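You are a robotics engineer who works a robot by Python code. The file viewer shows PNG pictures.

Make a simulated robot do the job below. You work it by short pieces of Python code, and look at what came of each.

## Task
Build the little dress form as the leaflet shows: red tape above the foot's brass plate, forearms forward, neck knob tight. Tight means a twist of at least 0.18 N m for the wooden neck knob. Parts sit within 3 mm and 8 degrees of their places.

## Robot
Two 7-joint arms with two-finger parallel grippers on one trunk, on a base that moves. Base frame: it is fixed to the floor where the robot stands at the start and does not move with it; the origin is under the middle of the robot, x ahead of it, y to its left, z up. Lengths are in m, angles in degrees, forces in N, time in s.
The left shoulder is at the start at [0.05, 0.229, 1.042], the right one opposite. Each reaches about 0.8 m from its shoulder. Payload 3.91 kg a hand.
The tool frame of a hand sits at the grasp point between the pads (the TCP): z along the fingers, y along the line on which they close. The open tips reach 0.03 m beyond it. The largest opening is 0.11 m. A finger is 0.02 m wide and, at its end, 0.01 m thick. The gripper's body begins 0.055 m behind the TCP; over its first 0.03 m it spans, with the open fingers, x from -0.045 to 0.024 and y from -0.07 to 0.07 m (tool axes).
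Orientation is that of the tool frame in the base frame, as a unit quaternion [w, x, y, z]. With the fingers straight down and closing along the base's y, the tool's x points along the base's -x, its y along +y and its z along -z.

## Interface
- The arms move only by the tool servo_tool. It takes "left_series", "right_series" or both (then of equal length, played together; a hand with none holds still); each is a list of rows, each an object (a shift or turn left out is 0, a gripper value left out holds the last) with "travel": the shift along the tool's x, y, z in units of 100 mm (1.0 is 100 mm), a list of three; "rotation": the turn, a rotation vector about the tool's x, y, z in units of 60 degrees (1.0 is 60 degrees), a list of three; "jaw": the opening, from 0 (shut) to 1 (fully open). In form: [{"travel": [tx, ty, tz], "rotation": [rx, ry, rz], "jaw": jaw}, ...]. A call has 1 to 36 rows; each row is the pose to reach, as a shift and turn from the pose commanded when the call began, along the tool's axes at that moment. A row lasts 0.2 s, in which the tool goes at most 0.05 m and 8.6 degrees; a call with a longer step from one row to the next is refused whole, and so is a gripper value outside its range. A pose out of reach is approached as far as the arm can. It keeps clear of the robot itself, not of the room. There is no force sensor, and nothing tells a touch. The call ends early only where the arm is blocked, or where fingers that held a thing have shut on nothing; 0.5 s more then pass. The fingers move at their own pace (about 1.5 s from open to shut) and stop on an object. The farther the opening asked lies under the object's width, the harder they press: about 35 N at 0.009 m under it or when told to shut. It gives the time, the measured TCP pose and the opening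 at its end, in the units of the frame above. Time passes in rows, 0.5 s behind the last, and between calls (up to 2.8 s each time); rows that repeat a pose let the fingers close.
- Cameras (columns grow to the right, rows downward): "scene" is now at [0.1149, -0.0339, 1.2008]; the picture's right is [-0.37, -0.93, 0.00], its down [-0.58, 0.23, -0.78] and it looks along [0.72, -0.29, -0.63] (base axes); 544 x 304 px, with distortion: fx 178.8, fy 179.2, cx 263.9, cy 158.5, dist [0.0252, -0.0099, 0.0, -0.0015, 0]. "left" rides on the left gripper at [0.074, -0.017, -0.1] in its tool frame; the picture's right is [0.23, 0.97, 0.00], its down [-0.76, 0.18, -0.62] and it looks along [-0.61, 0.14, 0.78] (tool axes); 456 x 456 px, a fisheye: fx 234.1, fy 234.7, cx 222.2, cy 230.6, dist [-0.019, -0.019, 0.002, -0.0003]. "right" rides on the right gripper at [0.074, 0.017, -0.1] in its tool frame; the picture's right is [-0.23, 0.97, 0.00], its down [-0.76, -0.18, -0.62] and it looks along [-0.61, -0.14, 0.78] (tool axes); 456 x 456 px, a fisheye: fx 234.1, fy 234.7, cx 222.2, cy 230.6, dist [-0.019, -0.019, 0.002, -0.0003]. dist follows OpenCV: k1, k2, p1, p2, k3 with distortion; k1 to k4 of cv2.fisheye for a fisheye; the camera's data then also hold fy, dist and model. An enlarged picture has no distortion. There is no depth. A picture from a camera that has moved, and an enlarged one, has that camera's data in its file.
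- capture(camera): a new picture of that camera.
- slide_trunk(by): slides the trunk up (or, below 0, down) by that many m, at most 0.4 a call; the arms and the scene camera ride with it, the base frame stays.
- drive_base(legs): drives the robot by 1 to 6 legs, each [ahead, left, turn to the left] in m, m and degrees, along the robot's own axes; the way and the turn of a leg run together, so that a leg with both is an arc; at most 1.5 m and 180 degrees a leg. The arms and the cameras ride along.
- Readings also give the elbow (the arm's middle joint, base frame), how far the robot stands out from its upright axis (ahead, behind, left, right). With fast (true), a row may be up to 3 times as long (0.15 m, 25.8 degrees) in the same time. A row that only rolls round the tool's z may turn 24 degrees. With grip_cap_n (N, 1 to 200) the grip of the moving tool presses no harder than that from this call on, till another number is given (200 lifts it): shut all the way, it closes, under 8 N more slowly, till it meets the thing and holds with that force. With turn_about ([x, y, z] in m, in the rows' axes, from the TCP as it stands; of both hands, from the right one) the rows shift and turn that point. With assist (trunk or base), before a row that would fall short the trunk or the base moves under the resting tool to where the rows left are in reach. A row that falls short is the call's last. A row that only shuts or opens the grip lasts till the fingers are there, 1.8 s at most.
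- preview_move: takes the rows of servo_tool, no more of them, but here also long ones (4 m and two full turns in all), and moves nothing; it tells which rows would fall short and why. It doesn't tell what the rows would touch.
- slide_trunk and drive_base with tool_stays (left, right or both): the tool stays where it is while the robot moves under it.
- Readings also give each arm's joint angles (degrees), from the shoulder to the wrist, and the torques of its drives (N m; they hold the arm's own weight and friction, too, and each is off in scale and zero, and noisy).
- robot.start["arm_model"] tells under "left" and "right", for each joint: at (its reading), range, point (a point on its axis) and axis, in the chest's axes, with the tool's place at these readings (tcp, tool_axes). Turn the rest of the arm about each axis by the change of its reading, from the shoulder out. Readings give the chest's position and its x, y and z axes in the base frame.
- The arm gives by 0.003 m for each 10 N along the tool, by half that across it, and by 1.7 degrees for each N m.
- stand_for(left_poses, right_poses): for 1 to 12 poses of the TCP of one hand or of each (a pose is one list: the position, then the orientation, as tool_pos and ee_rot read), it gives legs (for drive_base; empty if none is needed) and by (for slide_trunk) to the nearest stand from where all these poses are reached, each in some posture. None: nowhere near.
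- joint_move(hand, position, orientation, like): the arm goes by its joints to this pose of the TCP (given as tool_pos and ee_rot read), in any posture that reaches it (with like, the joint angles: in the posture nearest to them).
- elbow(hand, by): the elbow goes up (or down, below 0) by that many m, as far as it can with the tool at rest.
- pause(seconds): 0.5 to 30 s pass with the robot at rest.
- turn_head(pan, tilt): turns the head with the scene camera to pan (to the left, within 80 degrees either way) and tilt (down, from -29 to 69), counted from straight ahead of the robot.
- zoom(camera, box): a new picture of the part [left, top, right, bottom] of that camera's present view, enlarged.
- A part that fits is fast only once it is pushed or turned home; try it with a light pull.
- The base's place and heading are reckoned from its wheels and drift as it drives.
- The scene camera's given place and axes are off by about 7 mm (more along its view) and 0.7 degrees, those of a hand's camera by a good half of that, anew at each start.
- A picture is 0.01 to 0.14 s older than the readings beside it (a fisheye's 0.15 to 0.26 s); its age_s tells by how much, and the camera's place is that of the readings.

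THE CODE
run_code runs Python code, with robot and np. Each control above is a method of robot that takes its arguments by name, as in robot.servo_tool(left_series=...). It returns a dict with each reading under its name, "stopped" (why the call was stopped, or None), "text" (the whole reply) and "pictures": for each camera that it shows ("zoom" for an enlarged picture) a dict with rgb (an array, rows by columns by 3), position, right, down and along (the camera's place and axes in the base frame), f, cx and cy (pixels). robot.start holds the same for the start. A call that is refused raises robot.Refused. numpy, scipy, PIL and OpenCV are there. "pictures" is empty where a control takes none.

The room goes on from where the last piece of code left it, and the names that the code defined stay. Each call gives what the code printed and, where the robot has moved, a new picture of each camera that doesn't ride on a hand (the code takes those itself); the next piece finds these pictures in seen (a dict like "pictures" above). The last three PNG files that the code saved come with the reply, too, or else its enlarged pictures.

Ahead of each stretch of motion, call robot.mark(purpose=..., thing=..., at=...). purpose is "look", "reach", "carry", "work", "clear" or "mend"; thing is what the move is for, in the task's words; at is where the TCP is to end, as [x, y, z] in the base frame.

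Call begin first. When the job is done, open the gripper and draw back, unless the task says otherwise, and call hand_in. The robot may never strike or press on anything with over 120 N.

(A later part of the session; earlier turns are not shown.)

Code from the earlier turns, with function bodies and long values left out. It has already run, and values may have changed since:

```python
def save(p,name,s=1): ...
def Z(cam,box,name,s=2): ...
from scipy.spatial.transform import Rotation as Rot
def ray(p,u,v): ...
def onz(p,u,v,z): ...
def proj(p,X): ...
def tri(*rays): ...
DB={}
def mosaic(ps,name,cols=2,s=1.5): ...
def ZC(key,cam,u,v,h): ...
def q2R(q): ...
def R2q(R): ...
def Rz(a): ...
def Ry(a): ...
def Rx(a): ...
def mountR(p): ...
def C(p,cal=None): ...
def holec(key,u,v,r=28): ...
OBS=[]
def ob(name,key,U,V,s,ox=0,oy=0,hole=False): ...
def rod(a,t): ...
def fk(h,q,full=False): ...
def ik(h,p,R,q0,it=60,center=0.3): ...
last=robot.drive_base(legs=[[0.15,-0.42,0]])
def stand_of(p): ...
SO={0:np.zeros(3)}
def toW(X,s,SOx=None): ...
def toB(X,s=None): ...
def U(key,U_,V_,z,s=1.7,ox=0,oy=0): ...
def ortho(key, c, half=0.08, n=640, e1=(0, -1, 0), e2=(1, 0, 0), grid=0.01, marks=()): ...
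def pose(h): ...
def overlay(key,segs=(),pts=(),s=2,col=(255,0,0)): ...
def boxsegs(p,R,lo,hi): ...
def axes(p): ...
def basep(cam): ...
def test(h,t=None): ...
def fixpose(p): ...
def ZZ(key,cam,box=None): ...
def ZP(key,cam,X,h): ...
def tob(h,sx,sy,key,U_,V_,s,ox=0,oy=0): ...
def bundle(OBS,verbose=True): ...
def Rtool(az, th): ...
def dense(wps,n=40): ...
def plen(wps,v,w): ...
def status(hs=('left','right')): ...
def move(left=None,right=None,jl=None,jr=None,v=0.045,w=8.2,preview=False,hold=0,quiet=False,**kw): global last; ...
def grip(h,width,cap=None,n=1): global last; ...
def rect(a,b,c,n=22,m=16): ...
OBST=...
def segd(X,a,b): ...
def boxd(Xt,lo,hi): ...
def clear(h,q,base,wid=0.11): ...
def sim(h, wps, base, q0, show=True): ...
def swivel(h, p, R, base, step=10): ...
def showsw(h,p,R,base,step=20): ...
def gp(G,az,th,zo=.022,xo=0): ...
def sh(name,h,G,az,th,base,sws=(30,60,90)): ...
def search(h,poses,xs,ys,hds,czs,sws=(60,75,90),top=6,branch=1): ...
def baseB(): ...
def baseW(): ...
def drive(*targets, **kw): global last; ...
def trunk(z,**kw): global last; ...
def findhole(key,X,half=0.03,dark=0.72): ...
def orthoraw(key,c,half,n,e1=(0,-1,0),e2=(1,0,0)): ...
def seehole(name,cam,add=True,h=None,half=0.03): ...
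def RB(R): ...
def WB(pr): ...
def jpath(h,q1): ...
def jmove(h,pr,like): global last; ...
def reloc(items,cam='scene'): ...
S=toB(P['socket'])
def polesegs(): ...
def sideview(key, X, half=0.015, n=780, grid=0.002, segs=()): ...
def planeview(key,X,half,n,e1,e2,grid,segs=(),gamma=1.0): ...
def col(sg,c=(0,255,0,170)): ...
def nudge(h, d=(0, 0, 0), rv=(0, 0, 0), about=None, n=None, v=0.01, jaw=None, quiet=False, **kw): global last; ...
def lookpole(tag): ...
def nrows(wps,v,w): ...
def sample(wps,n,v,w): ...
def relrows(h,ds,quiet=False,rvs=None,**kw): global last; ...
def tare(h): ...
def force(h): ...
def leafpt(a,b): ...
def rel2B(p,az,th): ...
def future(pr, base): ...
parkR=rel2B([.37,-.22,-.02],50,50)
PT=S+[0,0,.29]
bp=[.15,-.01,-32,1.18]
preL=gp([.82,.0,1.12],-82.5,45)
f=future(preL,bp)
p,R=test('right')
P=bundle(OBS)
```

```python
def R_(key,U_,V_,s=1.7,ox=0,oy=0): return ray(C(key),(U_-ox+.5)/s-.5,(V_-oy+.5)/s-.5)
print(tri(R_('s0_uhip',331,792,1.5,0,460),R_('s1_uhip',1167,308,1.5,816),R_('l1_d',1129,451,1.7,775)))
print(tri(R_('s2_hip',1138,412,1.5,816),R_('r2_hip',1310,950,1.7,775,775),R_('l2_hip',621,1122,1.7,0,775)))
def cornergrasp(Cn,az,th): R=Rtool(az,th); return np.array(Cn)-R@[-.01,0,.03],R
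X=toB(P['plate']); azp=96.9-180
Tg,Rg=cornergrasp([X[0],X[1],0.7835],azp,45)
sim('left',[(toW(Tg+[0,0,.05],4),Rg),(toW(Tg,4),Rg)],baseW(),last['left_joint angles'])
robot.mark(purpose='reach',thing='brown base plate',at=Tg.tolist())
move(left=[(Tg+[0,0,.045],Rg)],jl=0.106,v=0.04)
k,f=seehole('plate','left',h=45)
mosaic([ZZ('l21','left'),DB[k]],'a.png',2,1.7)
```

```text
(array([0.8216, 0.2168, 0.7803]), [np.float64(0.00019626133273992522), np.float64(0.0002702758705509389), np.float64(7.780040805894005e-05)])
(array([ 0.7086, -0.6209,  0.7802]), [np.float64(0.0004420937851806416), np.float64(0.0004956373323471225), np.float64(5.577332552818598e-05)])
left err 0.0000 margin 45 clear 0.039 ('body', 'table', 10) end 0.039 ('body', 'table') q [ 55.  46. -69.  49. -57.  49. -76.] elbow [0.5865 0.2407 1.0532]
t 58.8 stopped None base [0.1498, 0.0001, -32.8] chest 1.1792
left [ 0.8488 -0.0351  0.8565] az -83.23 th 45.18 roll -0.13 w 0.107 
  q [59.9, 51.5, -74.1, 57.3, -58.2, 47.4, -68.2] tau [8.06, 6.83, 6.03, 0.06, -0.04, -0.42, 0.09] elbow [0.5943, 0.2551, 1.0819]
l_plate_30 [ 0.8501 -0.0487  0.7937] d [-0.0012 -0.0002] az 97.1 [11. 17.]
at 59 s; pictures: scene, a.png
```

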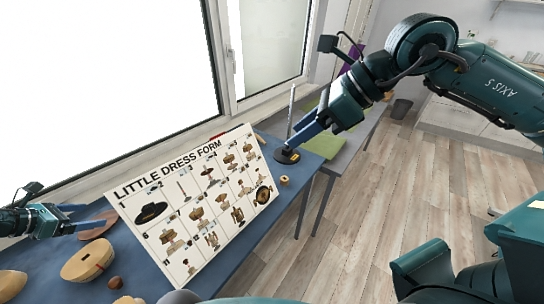

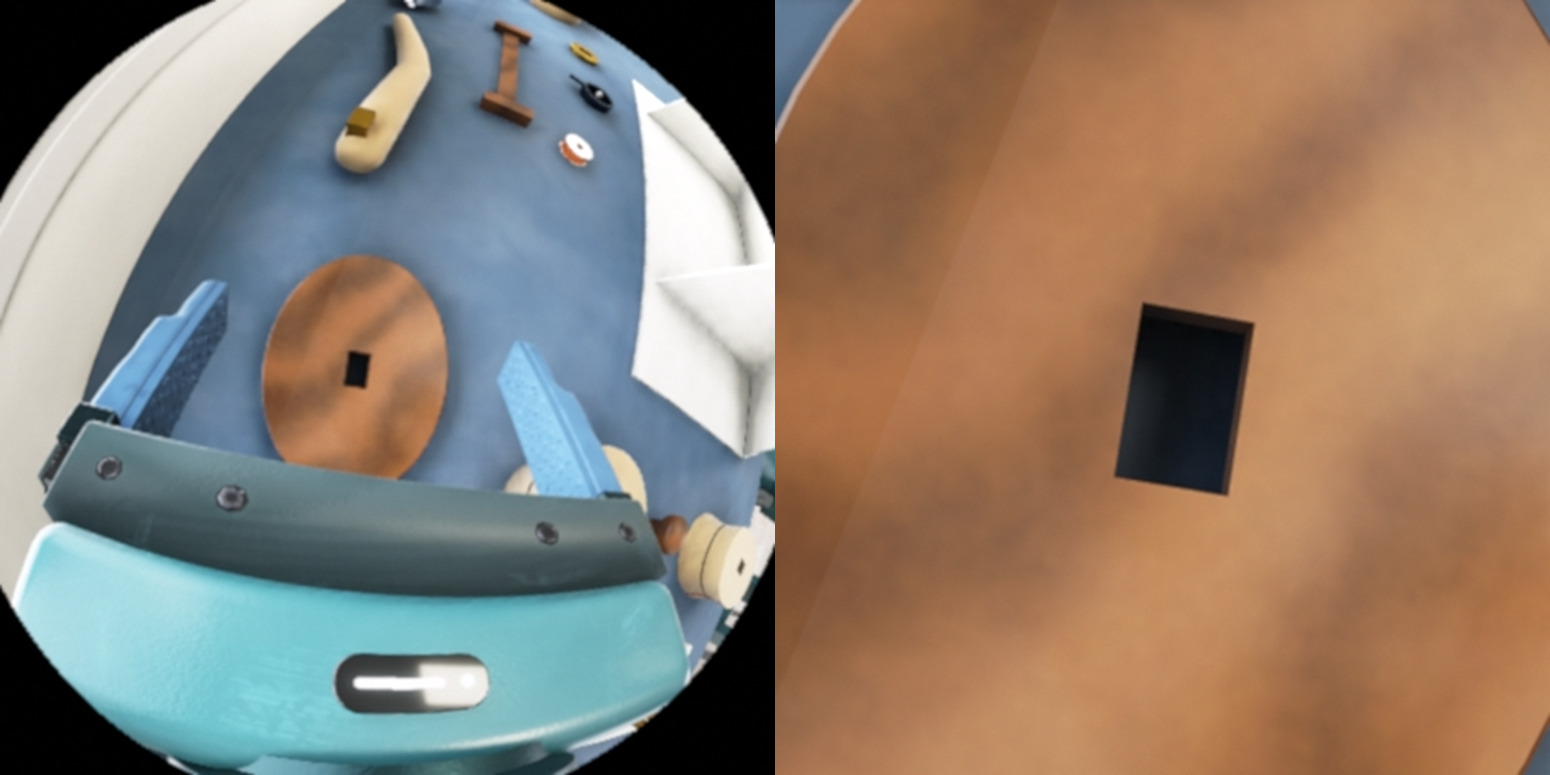

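```python
ZP('l21_armA','left',toB([.89,-.165,.81]),25)
from scipy.ndimage import map_coordinates, gaussian_filter, gaussian_filter1d
def edgefit(key,c,F,hx=.0083,hy=.0053,rng=.0012,sides=(0,1,2,3),sign=1,it=3):
    # F: columns = long axis, short axis, normal. fits a rectangle (darker inside if sign=1)
    p=C(key); g=gaussian_filter(p['rgb'].astype(float).mean(2),0.7); c=np.array(c,float); F=np.array(F,float)
    for _ in range(it):
        A=[];b=[]
        for sd in sides:
            ax=sd//2; sg=1-2*(sd%2); h=(hx,hy)[ax]; ho=(hy,hx)[ax]; t=np.linspace(-rng,rng,61)
            for u in np.linspace(-.75,.75,9)*ho:
                uv=proj(p,c+np.outer(sg*(h+t),F[:,ax])+u*F[:,1-ax]); pr=sign*np.gradient(gaussian_filter1d(map_coordinates(g,uv[:,::-1].T,order=3,prefilter=False),1.))
                i=pr.argmax(); lo,hi=max(0,i-4),min(61,i+5); wv=np.maximum(pr[lo:hi]-.5*pr[i],0); off=(t[lo:hi]*wv).sum()/max(wv.sum(),1e-9)
                row=np.zeros(5); row[ax]=sg; row[3+ax]=1; row[2]=sg*(-u if ax==0 else u); A.append(row);b.append(off)
        A=np.array(A);b=np.array(b); w=np.ones(len(b))
        for _2 in range(4): x=np.linalg.lstsq(A*w[:,None],b*w,rcond=None)[0]; r=A@x-b; w=1/np.sqrt(1+(r/5e-5)**2)
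        c=c+F[:,:2]@x[:2]; F=F@rod([0,0,1],x[2]); hx+=x[3];hy+=x[4]; rng=max(rng*.7,.0007)
    return c,F,np.array([2*hx,2*hy])*1000,np.median(np.abs(r))*1000
HELD={}
def inhand(h,tag,init=None,hh=40):
    p,R=test(h)
    if init is not None: c,F=init
    else: c=p+R@HELD[h][0]; F=R@HELD[h][1]
    k=h[0]+'_in_'+tag; ZP(k,h,c,hh); c2,F2,sz,res=edgefit(k,c,F,rng=.003,it=5)
    new=(R.T@(c2-p),R.T@F2)
    print(k,'tool mm',(new[0]*1000).round(2),'shift',(F.T@(c2-c)*1000).round(2),'turn %.2f'%np.degrees(Rot.from_matrix(F.T@F2).as_rotvec()[2]),'size',sz.round(2),'res %.3f'%res,'up',F2[:,2].round(4))
    HELD[h]=new; return k
X=f[0]; azp=f[1]-180
Tg,Rg=cornergrasp([X[0],X[1],0.7835],azp,45)
move(left=[(Tg,Rg)],v=0.02)
k0=inhand('left','plate0',(X,Rz(azp))); ZZ('l22','left')
grip('left',0.0,cap=30)
k1=inhand('left','plate1'); ZZ('l23','left')
mosaic([DB['l22'],DB[k0],DB['l23'],DB[k1]],'a.png',2,1.5)
```

```text
t 60.0 stopped None base [0.1498, 0.0001, -32.8] chest 1.1792
left [ 0.8499 -0.0333  0.812 ] az -83.11 th 44.60 roll 0.07 w 0.107 
  q [55.2, 46.8, -71.4, 49.0, -55.0, 47.1, -76.4] tau [8.14, 6.17, 6.21, -0.04, 0.09, -0.24, 0.01] elbow [0.5919, 0.2399, 1.0541]
l_in_plate0 tool mm [-2.11 -0.02 24.01] shift [0.37 1.65 0.  ] turn 0.08 size [16.95 10.94] res 0.001 up [0. 0. 1.]
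t 61.2 stopped None base [0.1498, 0.0001, -32.8] chest 1.1792
left [ 0.8496 -0.0336  0.8119] az -82.65 th 44.58 roll 0.07 w 0.0864 
  q [55.1, 47.0, -71.6, 49.6, -55.2, 46.4, -75.7] tau [8.54, 6.74, 5.68, 0.28, 0.04, -0.18, 0.04] elbow [0.5871, 0.238, 1.0568]
l_in_plate1 tool mm [-2.42 -0.07 23.69] shift [-0.44  0.05  0.  ] turn -0.50 size [17.04 11.  ] res 0.002 up [-0.0001  0.0003  1.    ]
at 61 s; pictures: scene, a.png
```

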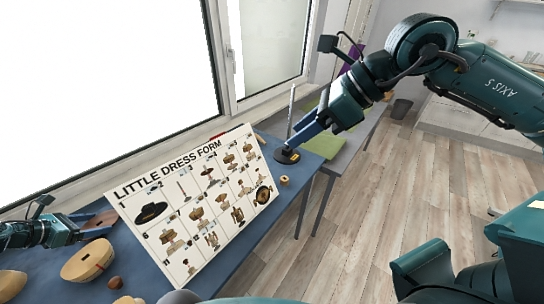

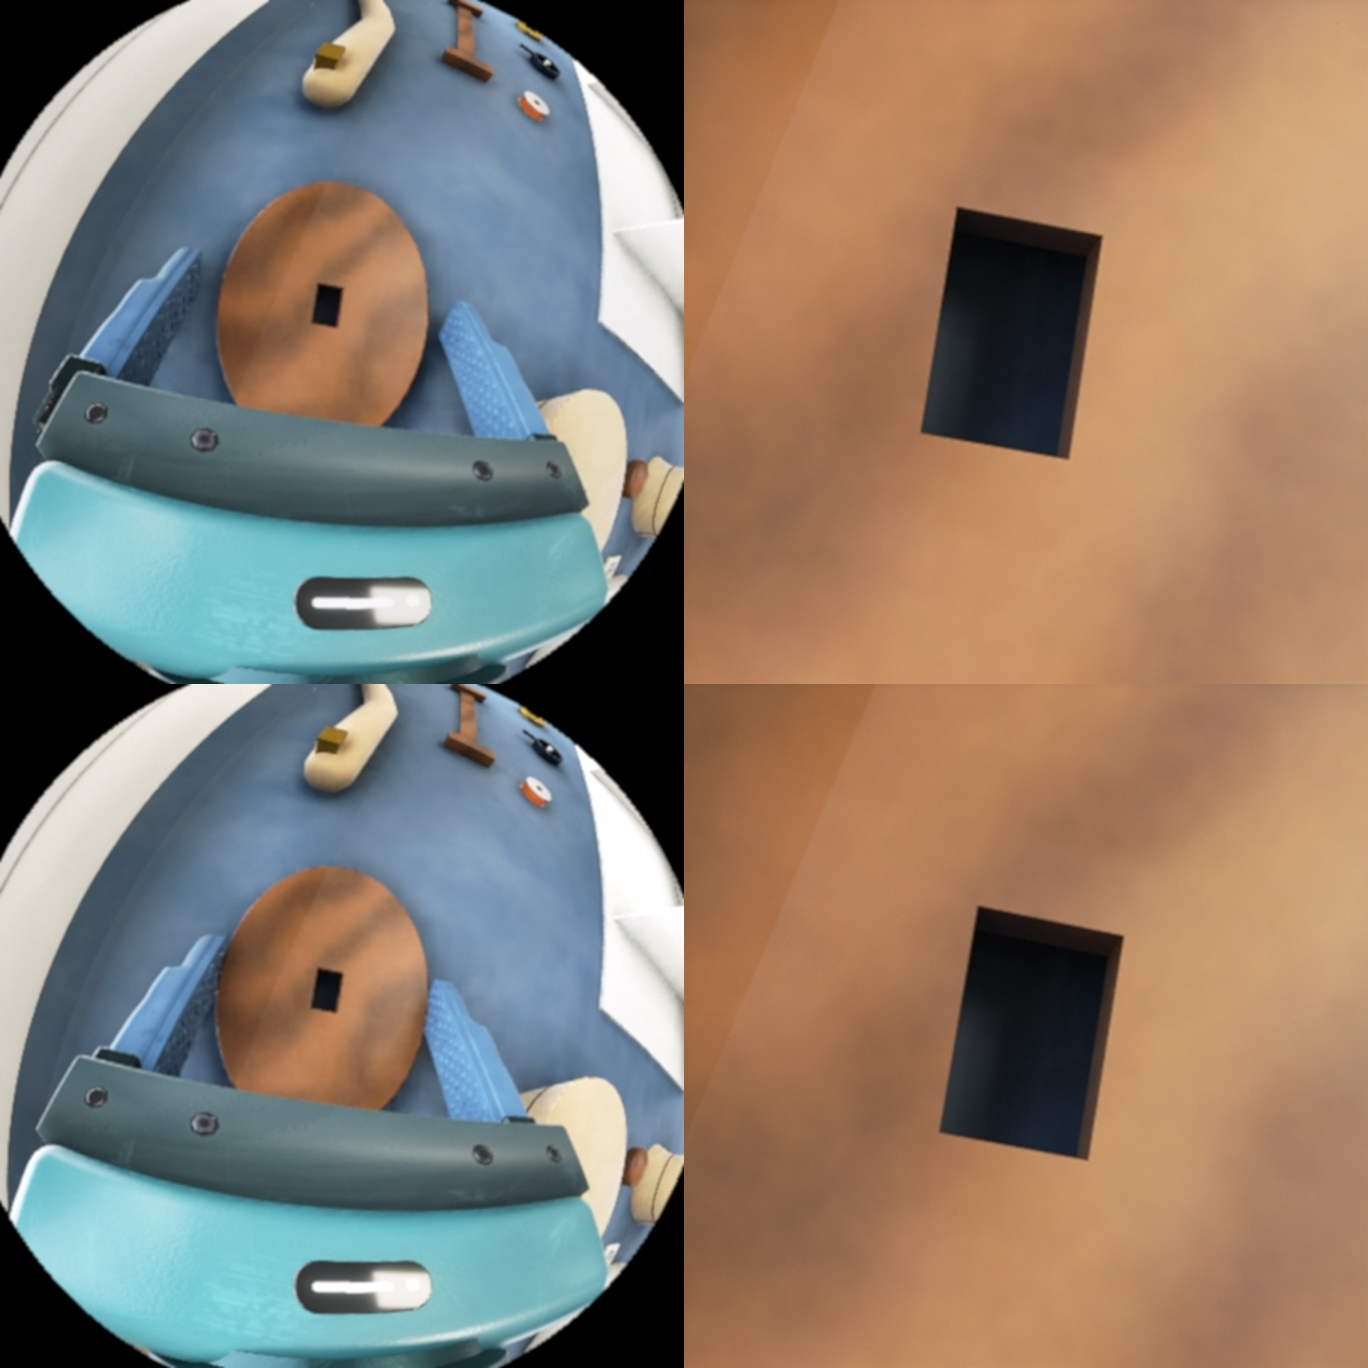

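```python
def placepose(h,c,az):
    ct,Ft=HELD[h]; R=Rz(az)@Ft.T; return np.array(c)-R@ct,R
LEGS=np.array([[.425,-.807],[.329,-.905]])
poses=[placepose('left',[.553,-.736,z],-92.2) for z in(1.15,1.0,.93,.866)]
for base in([.08,-.5,-20,1.18],[.03,-.58,-20,1.18],[.0,-.6,-10,1.18],[-.05,-.68,-10,1.18],[-.1,-.8,-10,1.18],[0,-.6,-20,1.25]):
    print(base,np.linalg.norm(LEGS-base[:2],axis=1).min())
    for p,R in poses:
        for sw,q,m in swivel('left',p,R,base,15):
            if sw==75 and q[5]>0: print('   ',q.round(0),'%.0f'%m,clear('left',q,base), '%.3f'%(segd(OBST['leaf'],*[Rz(base[2])@fk('left',q,True)[2][i]+[base[0],base[1],base[3]] for i in(3,5)])))
```

```text
[0.08, -0.5, -20, 1.18] 0.4618159806676248
    [ 91.  22. -69.  87. -85.  66.  -7.] 45 (np.float64(0.09276424257097604), 'body', 'pole') 0.179
    [ 76.  25. -76.  92. -96.  53. -10.] 48 (np.float64(0.033346806232670126), 'cam', 'pole') 0.111
    [  69.   24.  -79.   89. -100.   47.  -13.] 47 (np.float64(0.015348842947144031), 'fore', 'leaf') 0.065
    [  63.   23.  -81.   84. -101.   41.  -19.] 46 (np.float64(-0.009913052379212271), 'fore', 'leaf') 0.040
[0.03, -0.58, -20, 1.18] 0.4416174815380388
    [ 91.  34. -70.  88. -76.  68. -18.] 47 (np.float64(0.09279246848839298), 'body', 'pole') 0.214
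    [ 74.  37. -72.  92. -86.  56. -24.] 52 (np.float64(0.03334923312227438), 'cam', 'pole') 0.118
    [ 66.  36. -73.  89. -89.  50. -29.] 55 (np.float64(0.022423269386005817), 'cam', 'pole') 0.075
    [ 60.  34. -75.  84. -90.  45. -35.] 57 (np.float64(0.001241720590884135), 'fore', 'leaf') 0.051
[0.0, -0.6, -10, 1.18] 0.44862679367153274
    [ 93.  19. -71.  69. -70.  71. -32.] 42 (np.float64(0.09279688933007726), 'body', 'pole') 0.242
    [ 78.  22. -75.  74. -77.  59. -38.] 45 (np.float64(0.033346609217807216), 'cam', 'pole') 0.126
    [ 71.  21. -77.  71. -79.  54. -44.] 44 (np.float64(0.022431875335320327), 'cam', 'pole') 0.084
    [ 66.  19. -79.  65. -78.  49. -51.] 42 (np.float64(0.012245035722344512), 'fore', 'leaf') 0.062
[-0.05, -0.68, -10, 1.18] 0.440756168419683
    [ 94.  25. -73.  61. -64.  77. -46.] 38 (np.float64(0.0928015040250786), 'body', 'pole') 0.252
    [ 78.  28. -73.  66. -70.  65. -52.] 50 (np.float64(0.03332969376773416), 'cam', 'pole') 0.132
    [ 71.  26. -74.  62. -71.  61. -59.] 49 (np.float64(0.02244915679588373), 'cam', 'pole') 0.089
    [ 66.  23. -75.  56. -70.  57. -66.] 46 (np.float64(0.021003620608254003), 'fore', 'leaf') 0.071
[-0.1, -0.8, -10, 1.18] 0.44166276727838405
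    [ 97.  30. -75.  43. -58.  88. -64.] 27 (np.float64(0.09279525987858941), 'body', 'pole') 0.264
    [ 80.  33. -72.  50. -62.  77. -71.] 38 (np.float64(0.033343196295287494), 'cam', 'pole') 0.134
    [ 73.  31. -71.  46. -63.  73. -77.] 42 (np.float64(0.02243485195411751), 'cam', 'pole') 0.090
    [ 68.  26. -70.  36. -63.  71. -86.] 34 (np.float64(0.022428493511246563), 'cam', 'pole') 0.076
[0, -0.6, -20, 1.25] 0.44862679367153274
    [ 83.  38. -71.  86. -77.  64. -27.] 51 (np.float64(0.09280196867025482), 'body', 'pole') 0.246
    [ 66.  37. -72.  84. -84.  52. -36.] 60 (np.float64(0.033339949126797275), 'cam', 'pole') 0.128
    [ 60.  34. -73.  78. -84.  47. -44.] 57 (np.float64(0.022438165876634417), 'cam', 'pole') 0.084
    [ 55.  30. -74.  69. -81.  43. -53.] 53 (np.float64(0.01222312325551081), 'fore', 'leaf') 0.062
at 61 s; pictures: none, as the robot has not moved
```

```python
bL=[-.075,-.71,-17,1.18]
f=future(placepose('left',[.54,-.72,1.17],-92.2),bL)
sim('left',[(toW(Tg+[0,0,.1],4),Rg),(toW(f[0],4),f[1])],baseW(),last['left_joint angles']); print(f[0])
robot.mark(purpose='carry',thing='brown base plate',at=[.553,-.72,1.17])
if move(left=[(Tg+[0,0,.1],Rg),(f[0]*[1,1,0]*.4+Tg*[1,1,0]*.6+[0,0,1.14],f[1]),f],v=0.04):
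    inhand('left','plate2')
    drive((-.04,-.4,-22),bL[:3]); status(['left'])
    reloc(['hip','neck'])
    k=inhand('left','plate3')
    mosaic([ZZ('l24','left'),ZZ('r24','right')],'a.png',2,1.7)
```

```text
left err 0.0000 margin 34 clear 0.060 ('body', 'table', 0) end 0.164 ('body', 'leaf') q [ 96.  41. -72.  67. -60.  81. -46.] elbow [0.6205 0.1946 1.2116]
[ 0.7436 -0.1657  1.1876]
t 64.3 stopped None base [0.1498, 0.0001, -32.8] chest 1.1792
left [ 0.743  -0.1672  1.1873] az -108.01 th 44.59 roll 0.10 w 0.0864 
  q [95.7, 41.1, -71.7, 67.3, -61.5, 80.4, -45.3] tau [9.8, -0.31, 6.97, -0.63, 0.14, -0.83, 0.09] elbow [0.6254, 0.1885, 1.2104]
l_in_plate2 tool mm [-1.72 -0.43 24.4 ] shift [ 1.    0.36 -0.  ] turn 2.90 size [15.15  5.  ] res 0.172 up [0.0005 0.0001 1.    ]
[[ 0.008 -0.438  9.823]
 [ 0.071 -0.304  5.   ]] None -> [ -0.0745  -0.707  -16.7229   1.1789]
t 71.4 stopped None base [-0.0876, -0.7012, -17.7] chest 1.1789
left [ 0.5293 -0.7057  1.1877] az -93.07 th 44.57 roll 0.09 w 0.0864 
  q [95.7, 41.1, -71.7, 67.3, -61.5, 80.4, -45.3] tau [9.77, 0.57, 6.86, -0.9, 0.06, -0.65, 0.04] elbow [0.3222, -0.3921, 1.2115]
s_hip_31 [ 0.7429 -0.631   0.8134] d [0.0024 0.0101] az 74.4 [10.9 16.9]
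s_neck_32 [ 0.4589 -0.5607  0.8053] d [0.0028 0.0105] az 160.8 [10.8 16.7]
stand [-0.0033 -0.0171  0.0186] [ -0.0768  -0.7184 -16.6342   1.1789]
l_in_plate3 tool mm [-2.38  0.41 23.73] shift [-0.98 -0.8   0.  ] turn -2.77 size [17.04  9.99] res 0.009 up [0.0004 0.0005 1.    ]
at 71 s; pictures: scene, a.png
```

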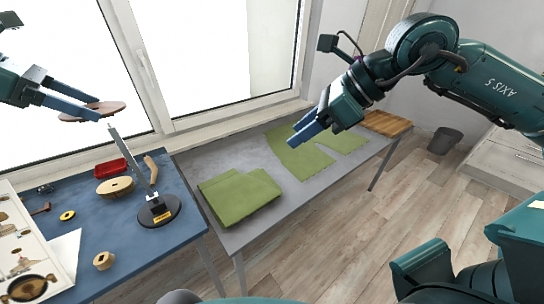

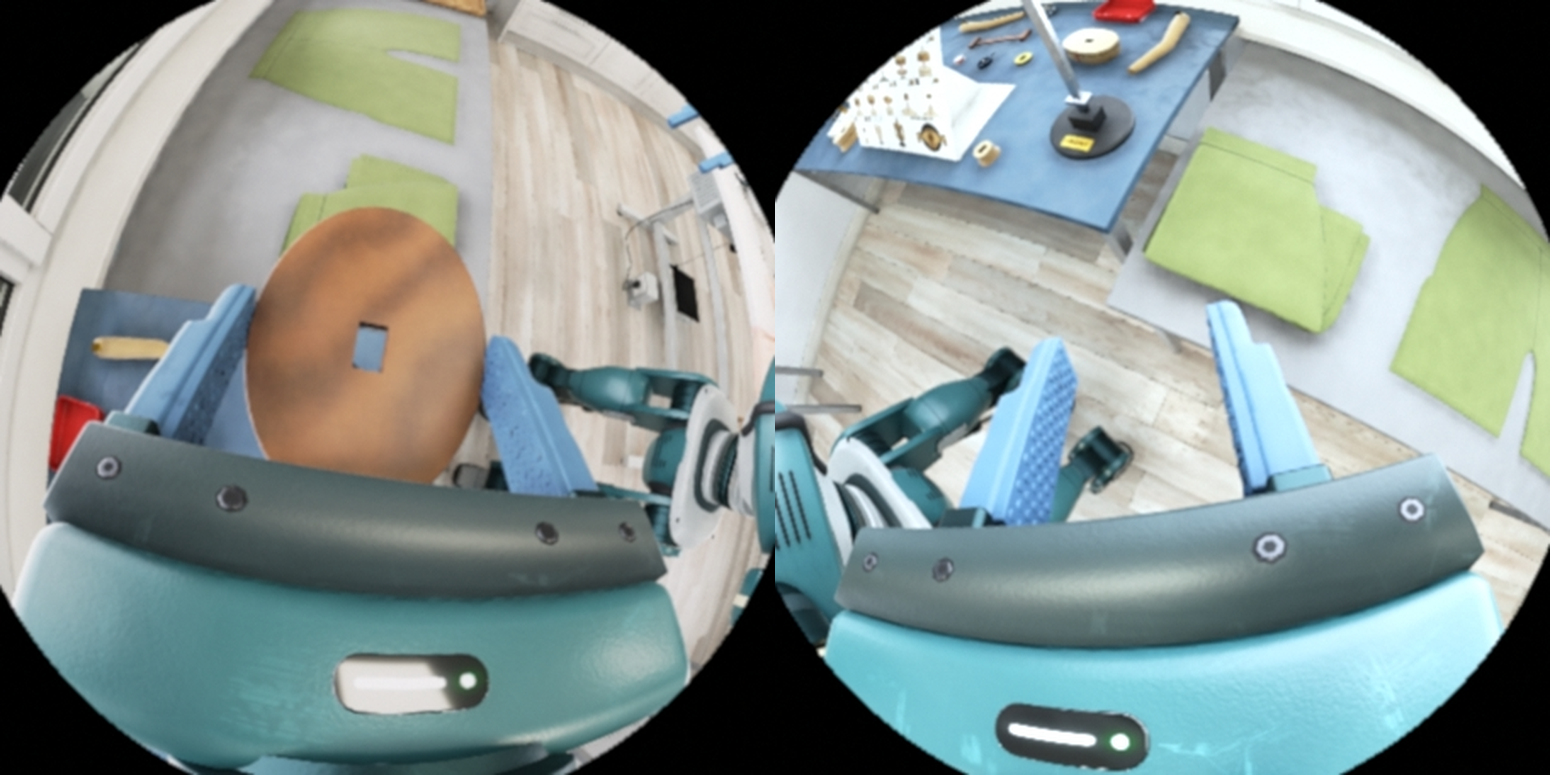

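```python
def edgefit(key,c,F,hx=.0085,hy=.0055,rng=.0012,sides=(0,1,2,3),it=3):
    p=C(key); g=gaussian_filter(p['rgb'].astype(float),(.8,.8,0)); c=np.array(c,float); F=np.array(F,float)
    for _ in range(it):
        A=[];b=[]
        for sd in sides:
            ax=sd//2; sg=1-2*(sd%2); h=(hx,hy)[ax]; ho=(hy,hx)[ax]; t=np.arange(rng,-rng,-4e-5)
            for u in np.linspace(-.7,.7,9)*ho:
                uv=proj(p,c+np.outer(sg*(h+t),F[:,ax])+u*F[:,1-ax])
                pr=np.stack([gaussian_filter1d(map_coordinates(g[...,j],uv[:,::-1].T,order=1),1.5,order=1,mode='nearest') for j in range(3)],1); pr=np.linalg.norm(pr,axis=1)
                i=np.argmax(pr>max(min(2.0,.8*pr.max()),.25*pr.max()))
                while i<len(t)-1 and pr[i+1]>pr[i]: i+=1
                lo,hi=max(0,i-3),min(len(t),i+4); wv=np.maximum(pr[lo:hi]-.6*pr[i],0); off=(t[lo:hi]*wv).sum()/max(wv.sum(),1e-9)
                row=np.zeros(5); row[ax]=sg; row[3+ax]=1; row[2]=sg*(-u if ax==0 else u); A.append(row);b.append(off)
        A=np.array(A);b=np.array(b); w=np.ones(len(b))
        for _2 in range(6): x=np.linalg.lstsq(A*w[:,None],b*w,rcond=None)[0]; r=A@x-b; w=1/np.sqrt(1+(r/5e-5)**2)
        c=c+F[:,:2]@x[:2]; F=F@rod([0,0,1],x[2]); hx+=x[3];hy+=x[4]; rng=max(rng*.6,.0007)
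    return c,F,np.array([2*hx,2*hy])*1000,np.median(np.abs(r))*1000
k=inhand('left','plate4')
PT=toB(P['ptop']); ST=toB(P['stud']); azP=-92.2-np.degrees(SO[max(SO)][2])
ZP('s25t','scene',PT,10); ZP('s25b','scene',toB(P['socket']),14)
def topsegs(PT,az): return boxsegs(PT,Rz(az),[-.008,-.005,-.02],[.008,.005,0])+[(PT,PT+[0,0,.014])]
mosaic([sideview('s25t',PT,.02,grid=.004,segs=topsegs(PT,azP)),ortho('s25b',toB(P['F1']*.5+P['F3']*.5),.04,780,*[Rz(azP)[:,i] for i in(0,1)],grid=.005)],'a.png',2,1); print(PT,azP)
```

```text
l_in_plate4 tool mm [-2.38 -0.12 23.73] shift [-0.01  0.53 -0.  ] turn -0.09 size [17.06 11.05] res 0.010 up [0.0004 0.0005 1.    ]
[ 0.5441 -0.7292  1.1147] -93.26576534349125
at 71 s; pictures: a.png
```

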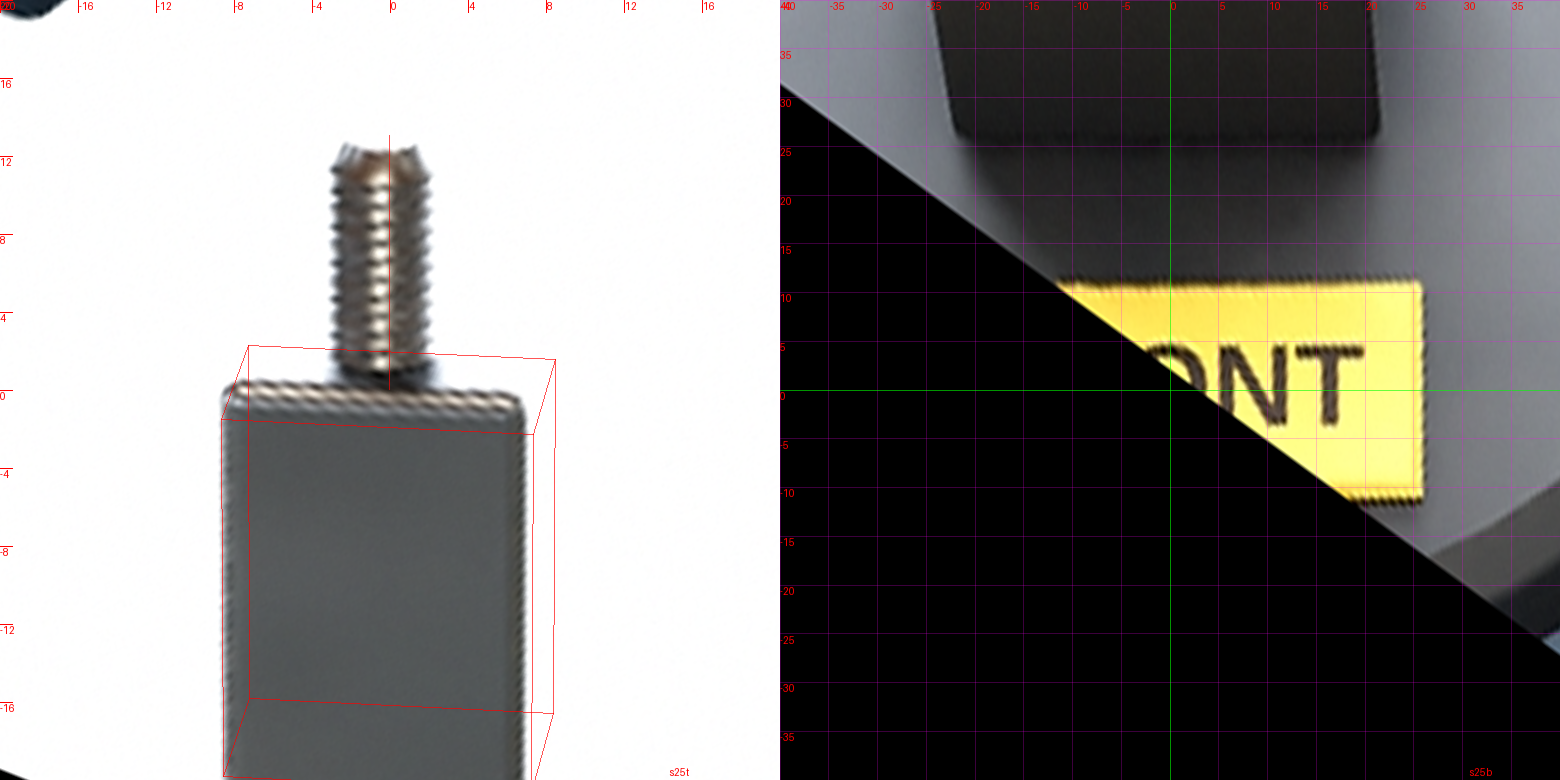

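```python
def through(h,tag,zt=None,hh=30,gamma=0.8):
    p,R=test(h); c=p+R@HELD[h][0]; F=R@HELD[h][1]; zt=zt or PT[2]
    k=h[0]+'_th_'+tag; ZP(k,h,c,hh)
    X=c-F[:,2]*(c[2]-zt)/F[2,2]
    sg=boxsegs(X,F,[-.008,-.005,-1e-6],[.008,.005,0]); a=np.linspace(0,2*np.pi,17)
    for r_,z in((.0017,.0138),):
        ring=[X+F@[r_*np.cos(t),r_*np.sin(t),z] for t in a]; sg+=col(list(zip(ring[:-1],ring[1:])))
    print('hole top',c,'over pole top %.1f mm'%((c[2]-zt)*1000),'az %.2f'%np.degrees(np.arctan2(F[1,0],F[0,0])),'up',F[:,2],'pic right',-F[:,1],'pic up',F[:,0])
    return [planeview(k,X,.013,780,-F[:,1],F[:,0],.001,gamma=gamma),planeview(k,X,.013,780,-F[:,1],F[:,0],.001,sg,gamma=gamma)]
move(left=[placepose('left',PT+[0,0,.04],azP),placepose('left',PT+[0,0,.0235],azP)],v=0.02)
mosaic(through('left','p1'),'a.png',2,1)
```

```text
t 72.6 stopped None base [-0.0876, -0.7007, -17.7] chest 1.1792
left [ 0.5451 -0.7134  1.1556] az -93.12 th 44.53 roll 0.07 w 0.0864 
  q [92.7, 38.9, -72.2, 63.8, -62.4, 78.4, -48.9] tau [9.77, 0.12, 6.81, -0.45, 0.1, -0.62, 0.07] elbow [0.3269, -0.402, 1.1962]
hole top [ 0.5444 -0.7286  1.1373] over pole top 22.5 mm az -93.31 up [0.0001 0.0012 1.    ] pic right [-0.9983  0.0577  0.    ] pic up [-0.0577 -0.9983  0.0012]
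at 73 s; pictures: scene, a.png
```

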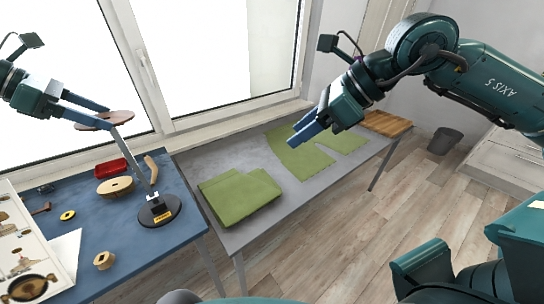

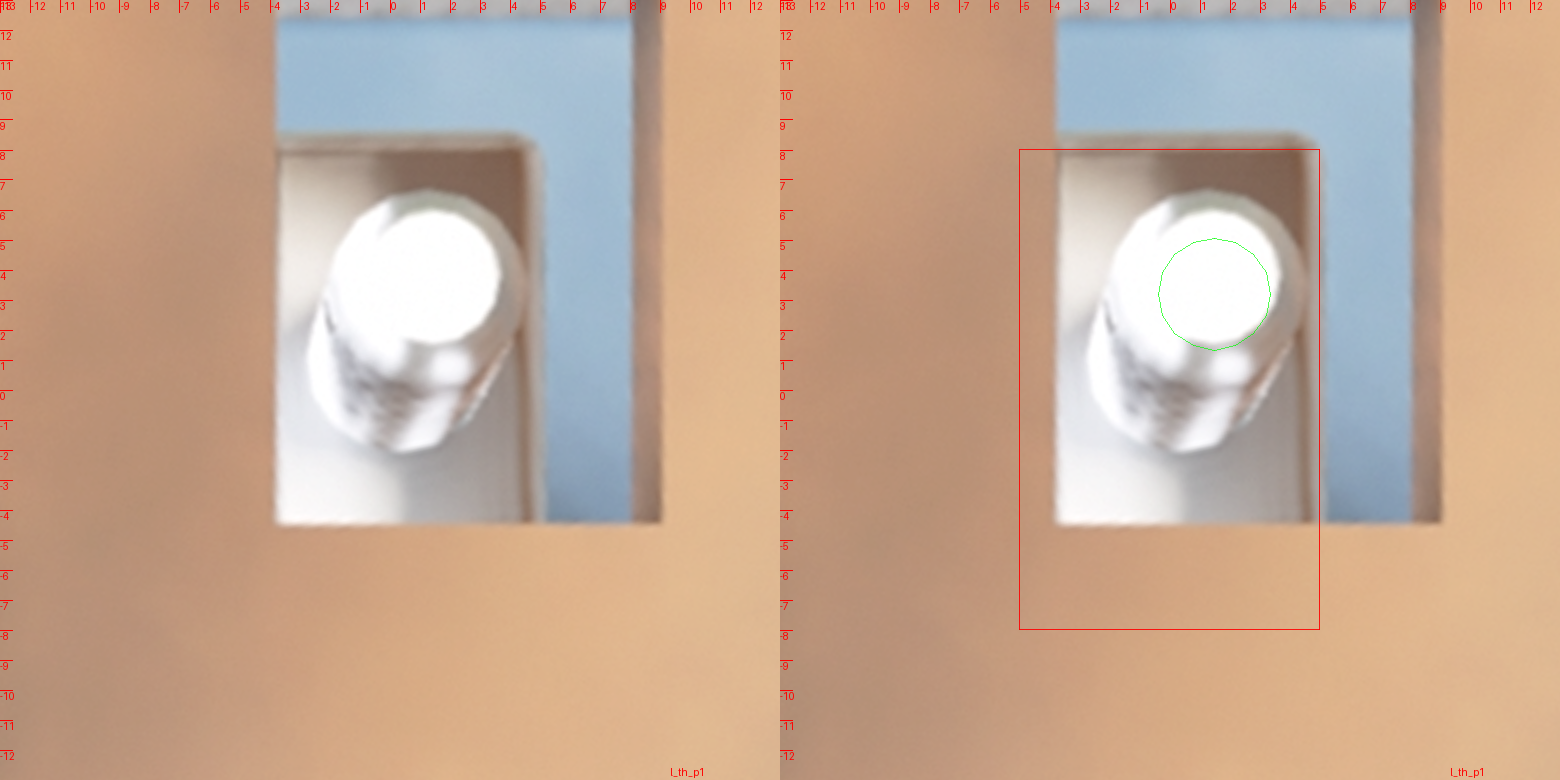

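```python
def corr(h,right,up):
    F=test(h)[1]@HELD[h][1]; d=-F[:,1]*right+F[:,0]*up; return d*[1,1,0]
d=corr('left',.2,.7)
relrows('left',[d+[0,0,-z] for z in(5,11,14,14.3)]); tare('left')
mosaic(through('left','p2'),'a.png',2,1)
```

```text
t 73.4 stopped None base [-0.0876, -0.7007, -17.7] chest 1.1792
left [ 0.5457 -0.7136  1.1421] az -93.07 th 44.56 roll 0.10 w 0.0864 
  q [91.2, 39.5, -72.3, 64.8, -62.7, 77.1, -49.4] tau [9.81, 1.16, 7.28, -0.43, 0.09, -0.71, 0.05] elbow [0.3243, -0.399, 1.1918]
  moved mm [  0.6  -0.2 -13.6]
hole top [ 0.545  -0.7288  1.1237] over pole top 9.0 mm az -93.26 up [0.0006 0.0007 1.    ] pic right [-0.9984  0.0569  0.0005] pic up [-0.0569 -0.9984  0.0007]
at 73 s; pictures: scene, a.png
```

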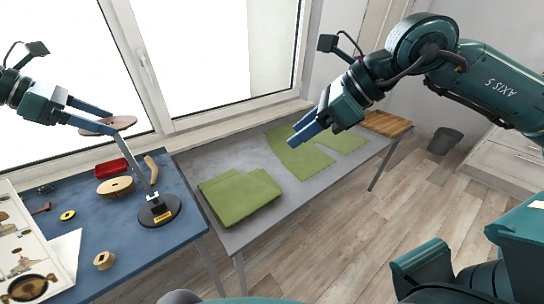

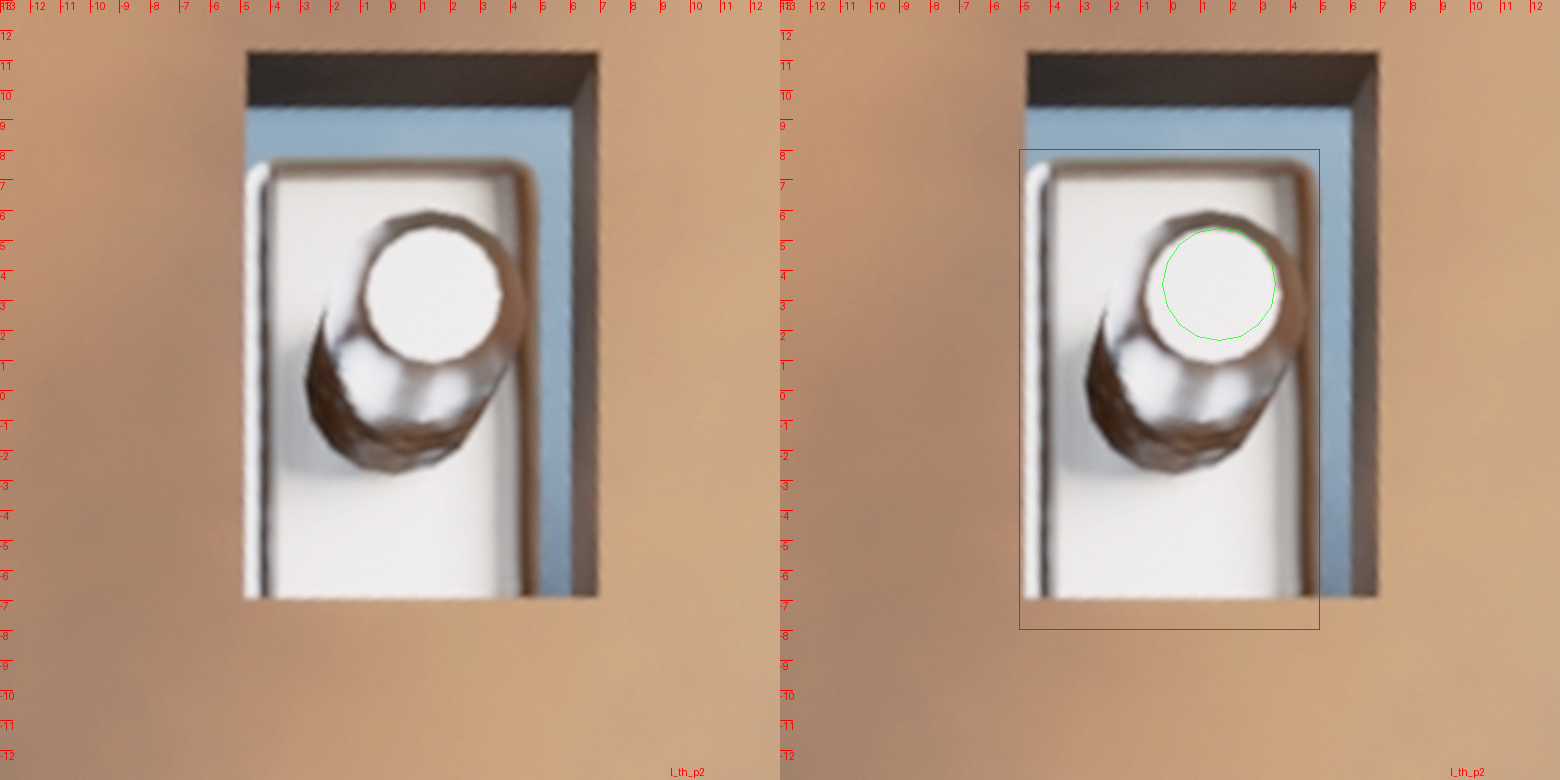

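```python
d=corr('left',-.05,-.2)
robot.mark(purpose='carry',thing='brown base plate',at=(test('left')[0]-[0,0,.258]).tolist())
relrows('left',[d+[0,0,-z] for z in(3,7,13,20)]); F=force('left')
if np.linalg.norm(F)<3:
    lean=(toB(P['socket'])-PT); lean/=abs(lean[2])
    relrows('left',[lean*z for z in(12,32,55,80,105,130,150,163,165)]); force('left')
    print(clear('left',last['left_joint angles'],baseW()))
mosaic([ZZ('l26','left'),ZP('l26z','left',test('left')[0]+test('left')[1]@HELD['left'][0],45),ZP('s26','scene',toB([.57,-.6,1.02]),60),ZP('r26','right',toB([.57,-.6,1.0]),60)],'a.png',2,1.5)
```

```text
t 74.6 stopped None base [-0.0876, -0.7007, -17.7] chest 1.1792
left [ 0.5441 -0.713   1.122 ] az -93.09 th 44.57 roll 0.11 w 0.0864 
  q [88.8, 40.3, -72.4, 66.4, -63.1, 75.1, -50.2] tau [9.82, 1.73, 6.99, -0.49, 0.14, -0.7, 0.05] elbow [0.3235, -0.395, 1.1808]
  moved mm [ -1.6   0.6 -20.1]
  pushes with [-0.1  0.6 -0.1]
t 76.7 stopped None base [-0.0876, -0.7007, -17.7] chest 1.1792
left [ 0.5435 -0.7118  0.9575] az -93.06 th 44.55 roll 0.14 w 0.0864 
  q [71.5, 40.3, -73.5, 66.0, -65.5, 62.1, -61.9] tau [9.78, 2.61, 7.08, 0.36, 0.12, -0.35, 0.02] elbow [0.3147, -0.392, 1.1081]
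  moved mm [  -0.6    1.2 -164.5]
  pushes with [-2.3  2.4  1.2]
(np.float64(0.026733341919625692), 'cam', 'pole')
at 77 s; pictures: scene, a.png
```

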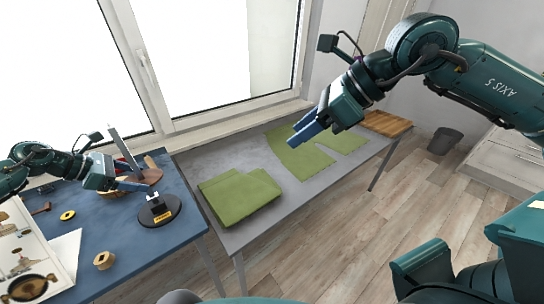

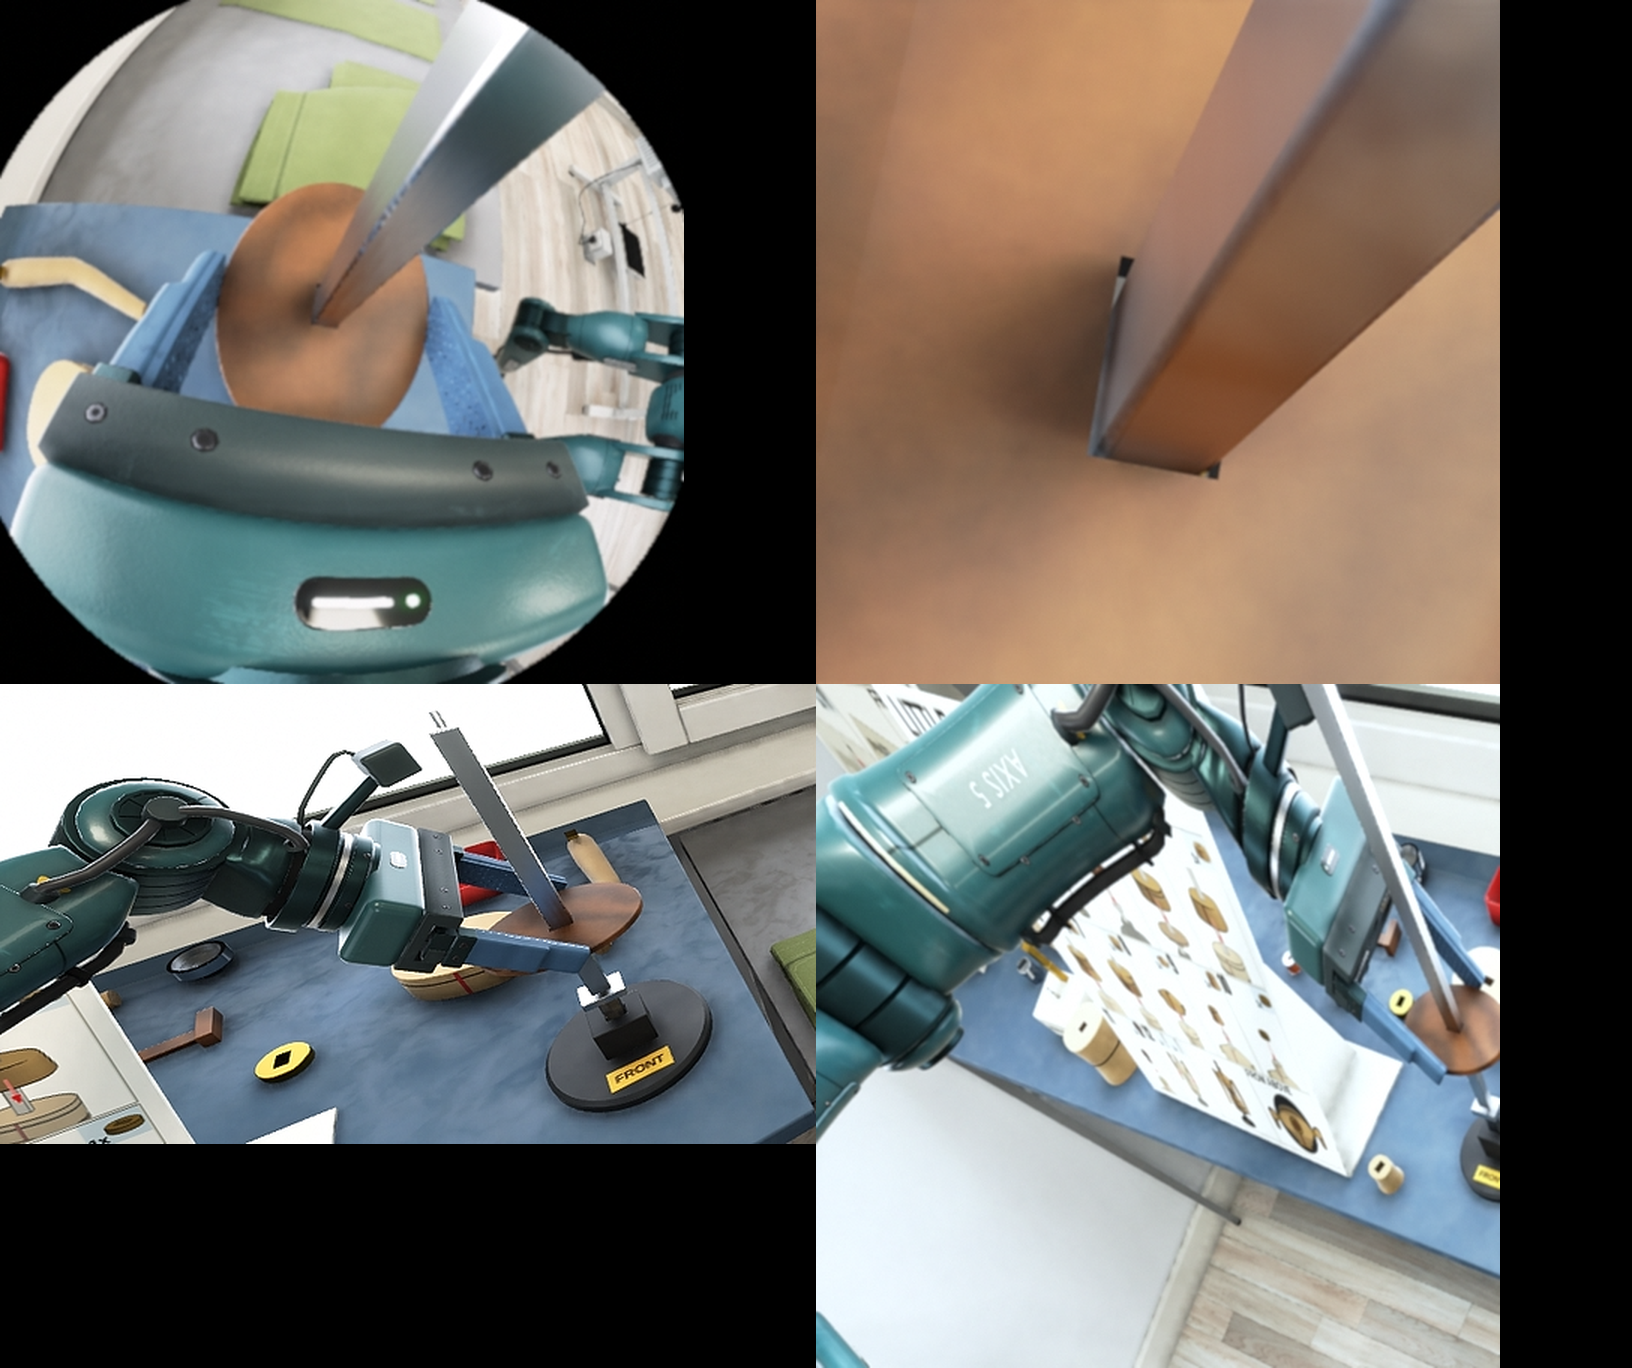

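```python
def armpts(h,q=None,b=None):
    b=baseB() if b is None else b; q=last[h+'_joint angles'] if q is None else q
    return fk(h,q,True)[2]@Rz(b[2]).T+np.array(b)[[0,1,3]]
A=armpts('left'); Wc,El=A[5],A[3]; ax=(El-Wc)/np.linalg.norm(El-Wc)
ZZ('s27','scene',[0,110,130,230]); out=[]
for key in('s27','r26'):
    vd=Wc+ax*.07-C(key)['position']; e2=np.cross(ax,vd); e2/=np.linalg.norm(e2); out.append(ortho(key,Wc+ax*.07,.13,780,ax,e2,.01))
mosaic(out,'a.png',2,1)
p,R=test('left'); q,_,_,_=sim('left',[(toW(p-[0,0,.075],5),Rz(1.07)@R)],baseW(),last['left_joint angles']); A=armpts('left',q,baseW())
for s_ in(0,.03,.06,.1,.15): X=A[5]+(A[3]-A[5])/.3*s_; dd=OBST['leaf']-X; i=np.linalg.norm(dd,axis=1).argmin(); print(s_,np.linalg.norm(dd[i]),dd[i])
```

```text
left err 0.0000 margin 54 clear 0.020 ('fore', 'leaf', 3) end 0.020 ('fore', 'leaf') q [ 64.  36. -73.  59. -65.  58. -70.] elbow [ 0.3136 -0.4177  1.0711]
0 0.07366843869187316 [ 0.0177  0.0706 -0.0113]
0.03 0.070603657216614 [ 0.0422  0.054  -0.0168]
0.06 0.07876183754443437 [ 0.0588  0.0382 -0.036 ]
0.1 0.10243017343698414 [ 0.0914  0.0161 -0.0433]
0.15 0.14122717065086582 [ 0.1243 -0.0108 -0.0662]
at 77 s; pictures: a.png
```

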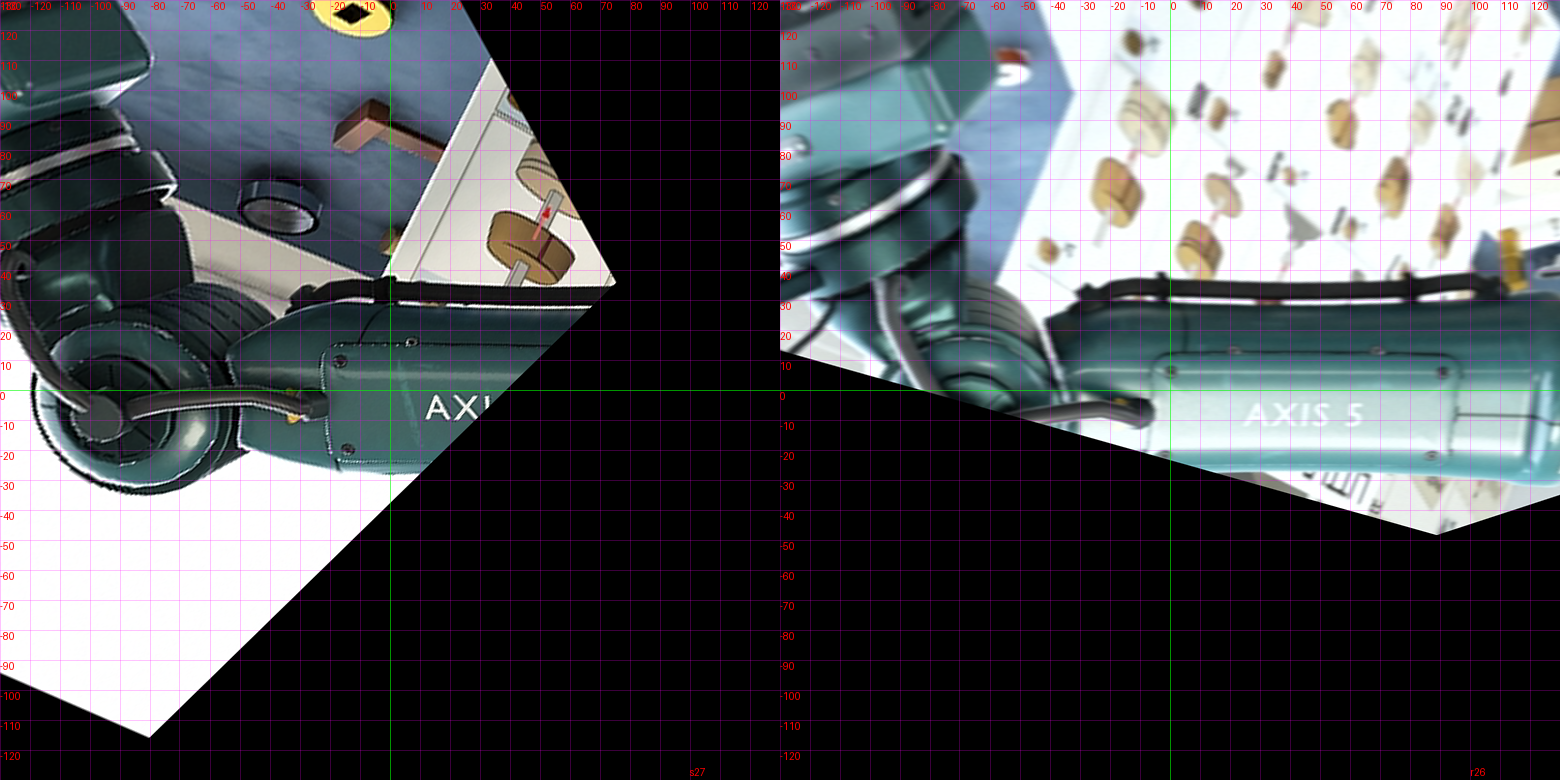

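```python
def holez(h): p,R=test(h); return (p+R@HELD[h][0])
tare('left')
relrows('left',[lean*z for z in(12,30,48,60,67,72,75)]); force('left'); print(holez('left'))
mosaic([ZP('s28','scene',toB([.552,-.736,.85]),22),ZP('r28','right',toB([.552,-.736,.85]),40)],'a.png',2,1.5)
```

```text
t 78.6 stopped None base [-0.0876, -0.7007, -17.7] chest 1.1779
left [ 0.5425 -0.712   0.8837] az -93.08 th 44.33 roll 0.13 w 0.0864 
  q [65.6, 37.1, -75.6, 59.5, -63.0, 57.2, -70.7] tau [8.58, 3.81, 5.93, -0.77, -0.18, -0.03, -0.03] elbow [0.3128, -0.4065, 1.0773]
  moved mm [ -1.   -0.2 -73.8]
  pushes with [-0.3  2.4 -1.8]
[ 0.5418 -0.7273  0.8654]
at 79 s; pictures: scene, a.png
```

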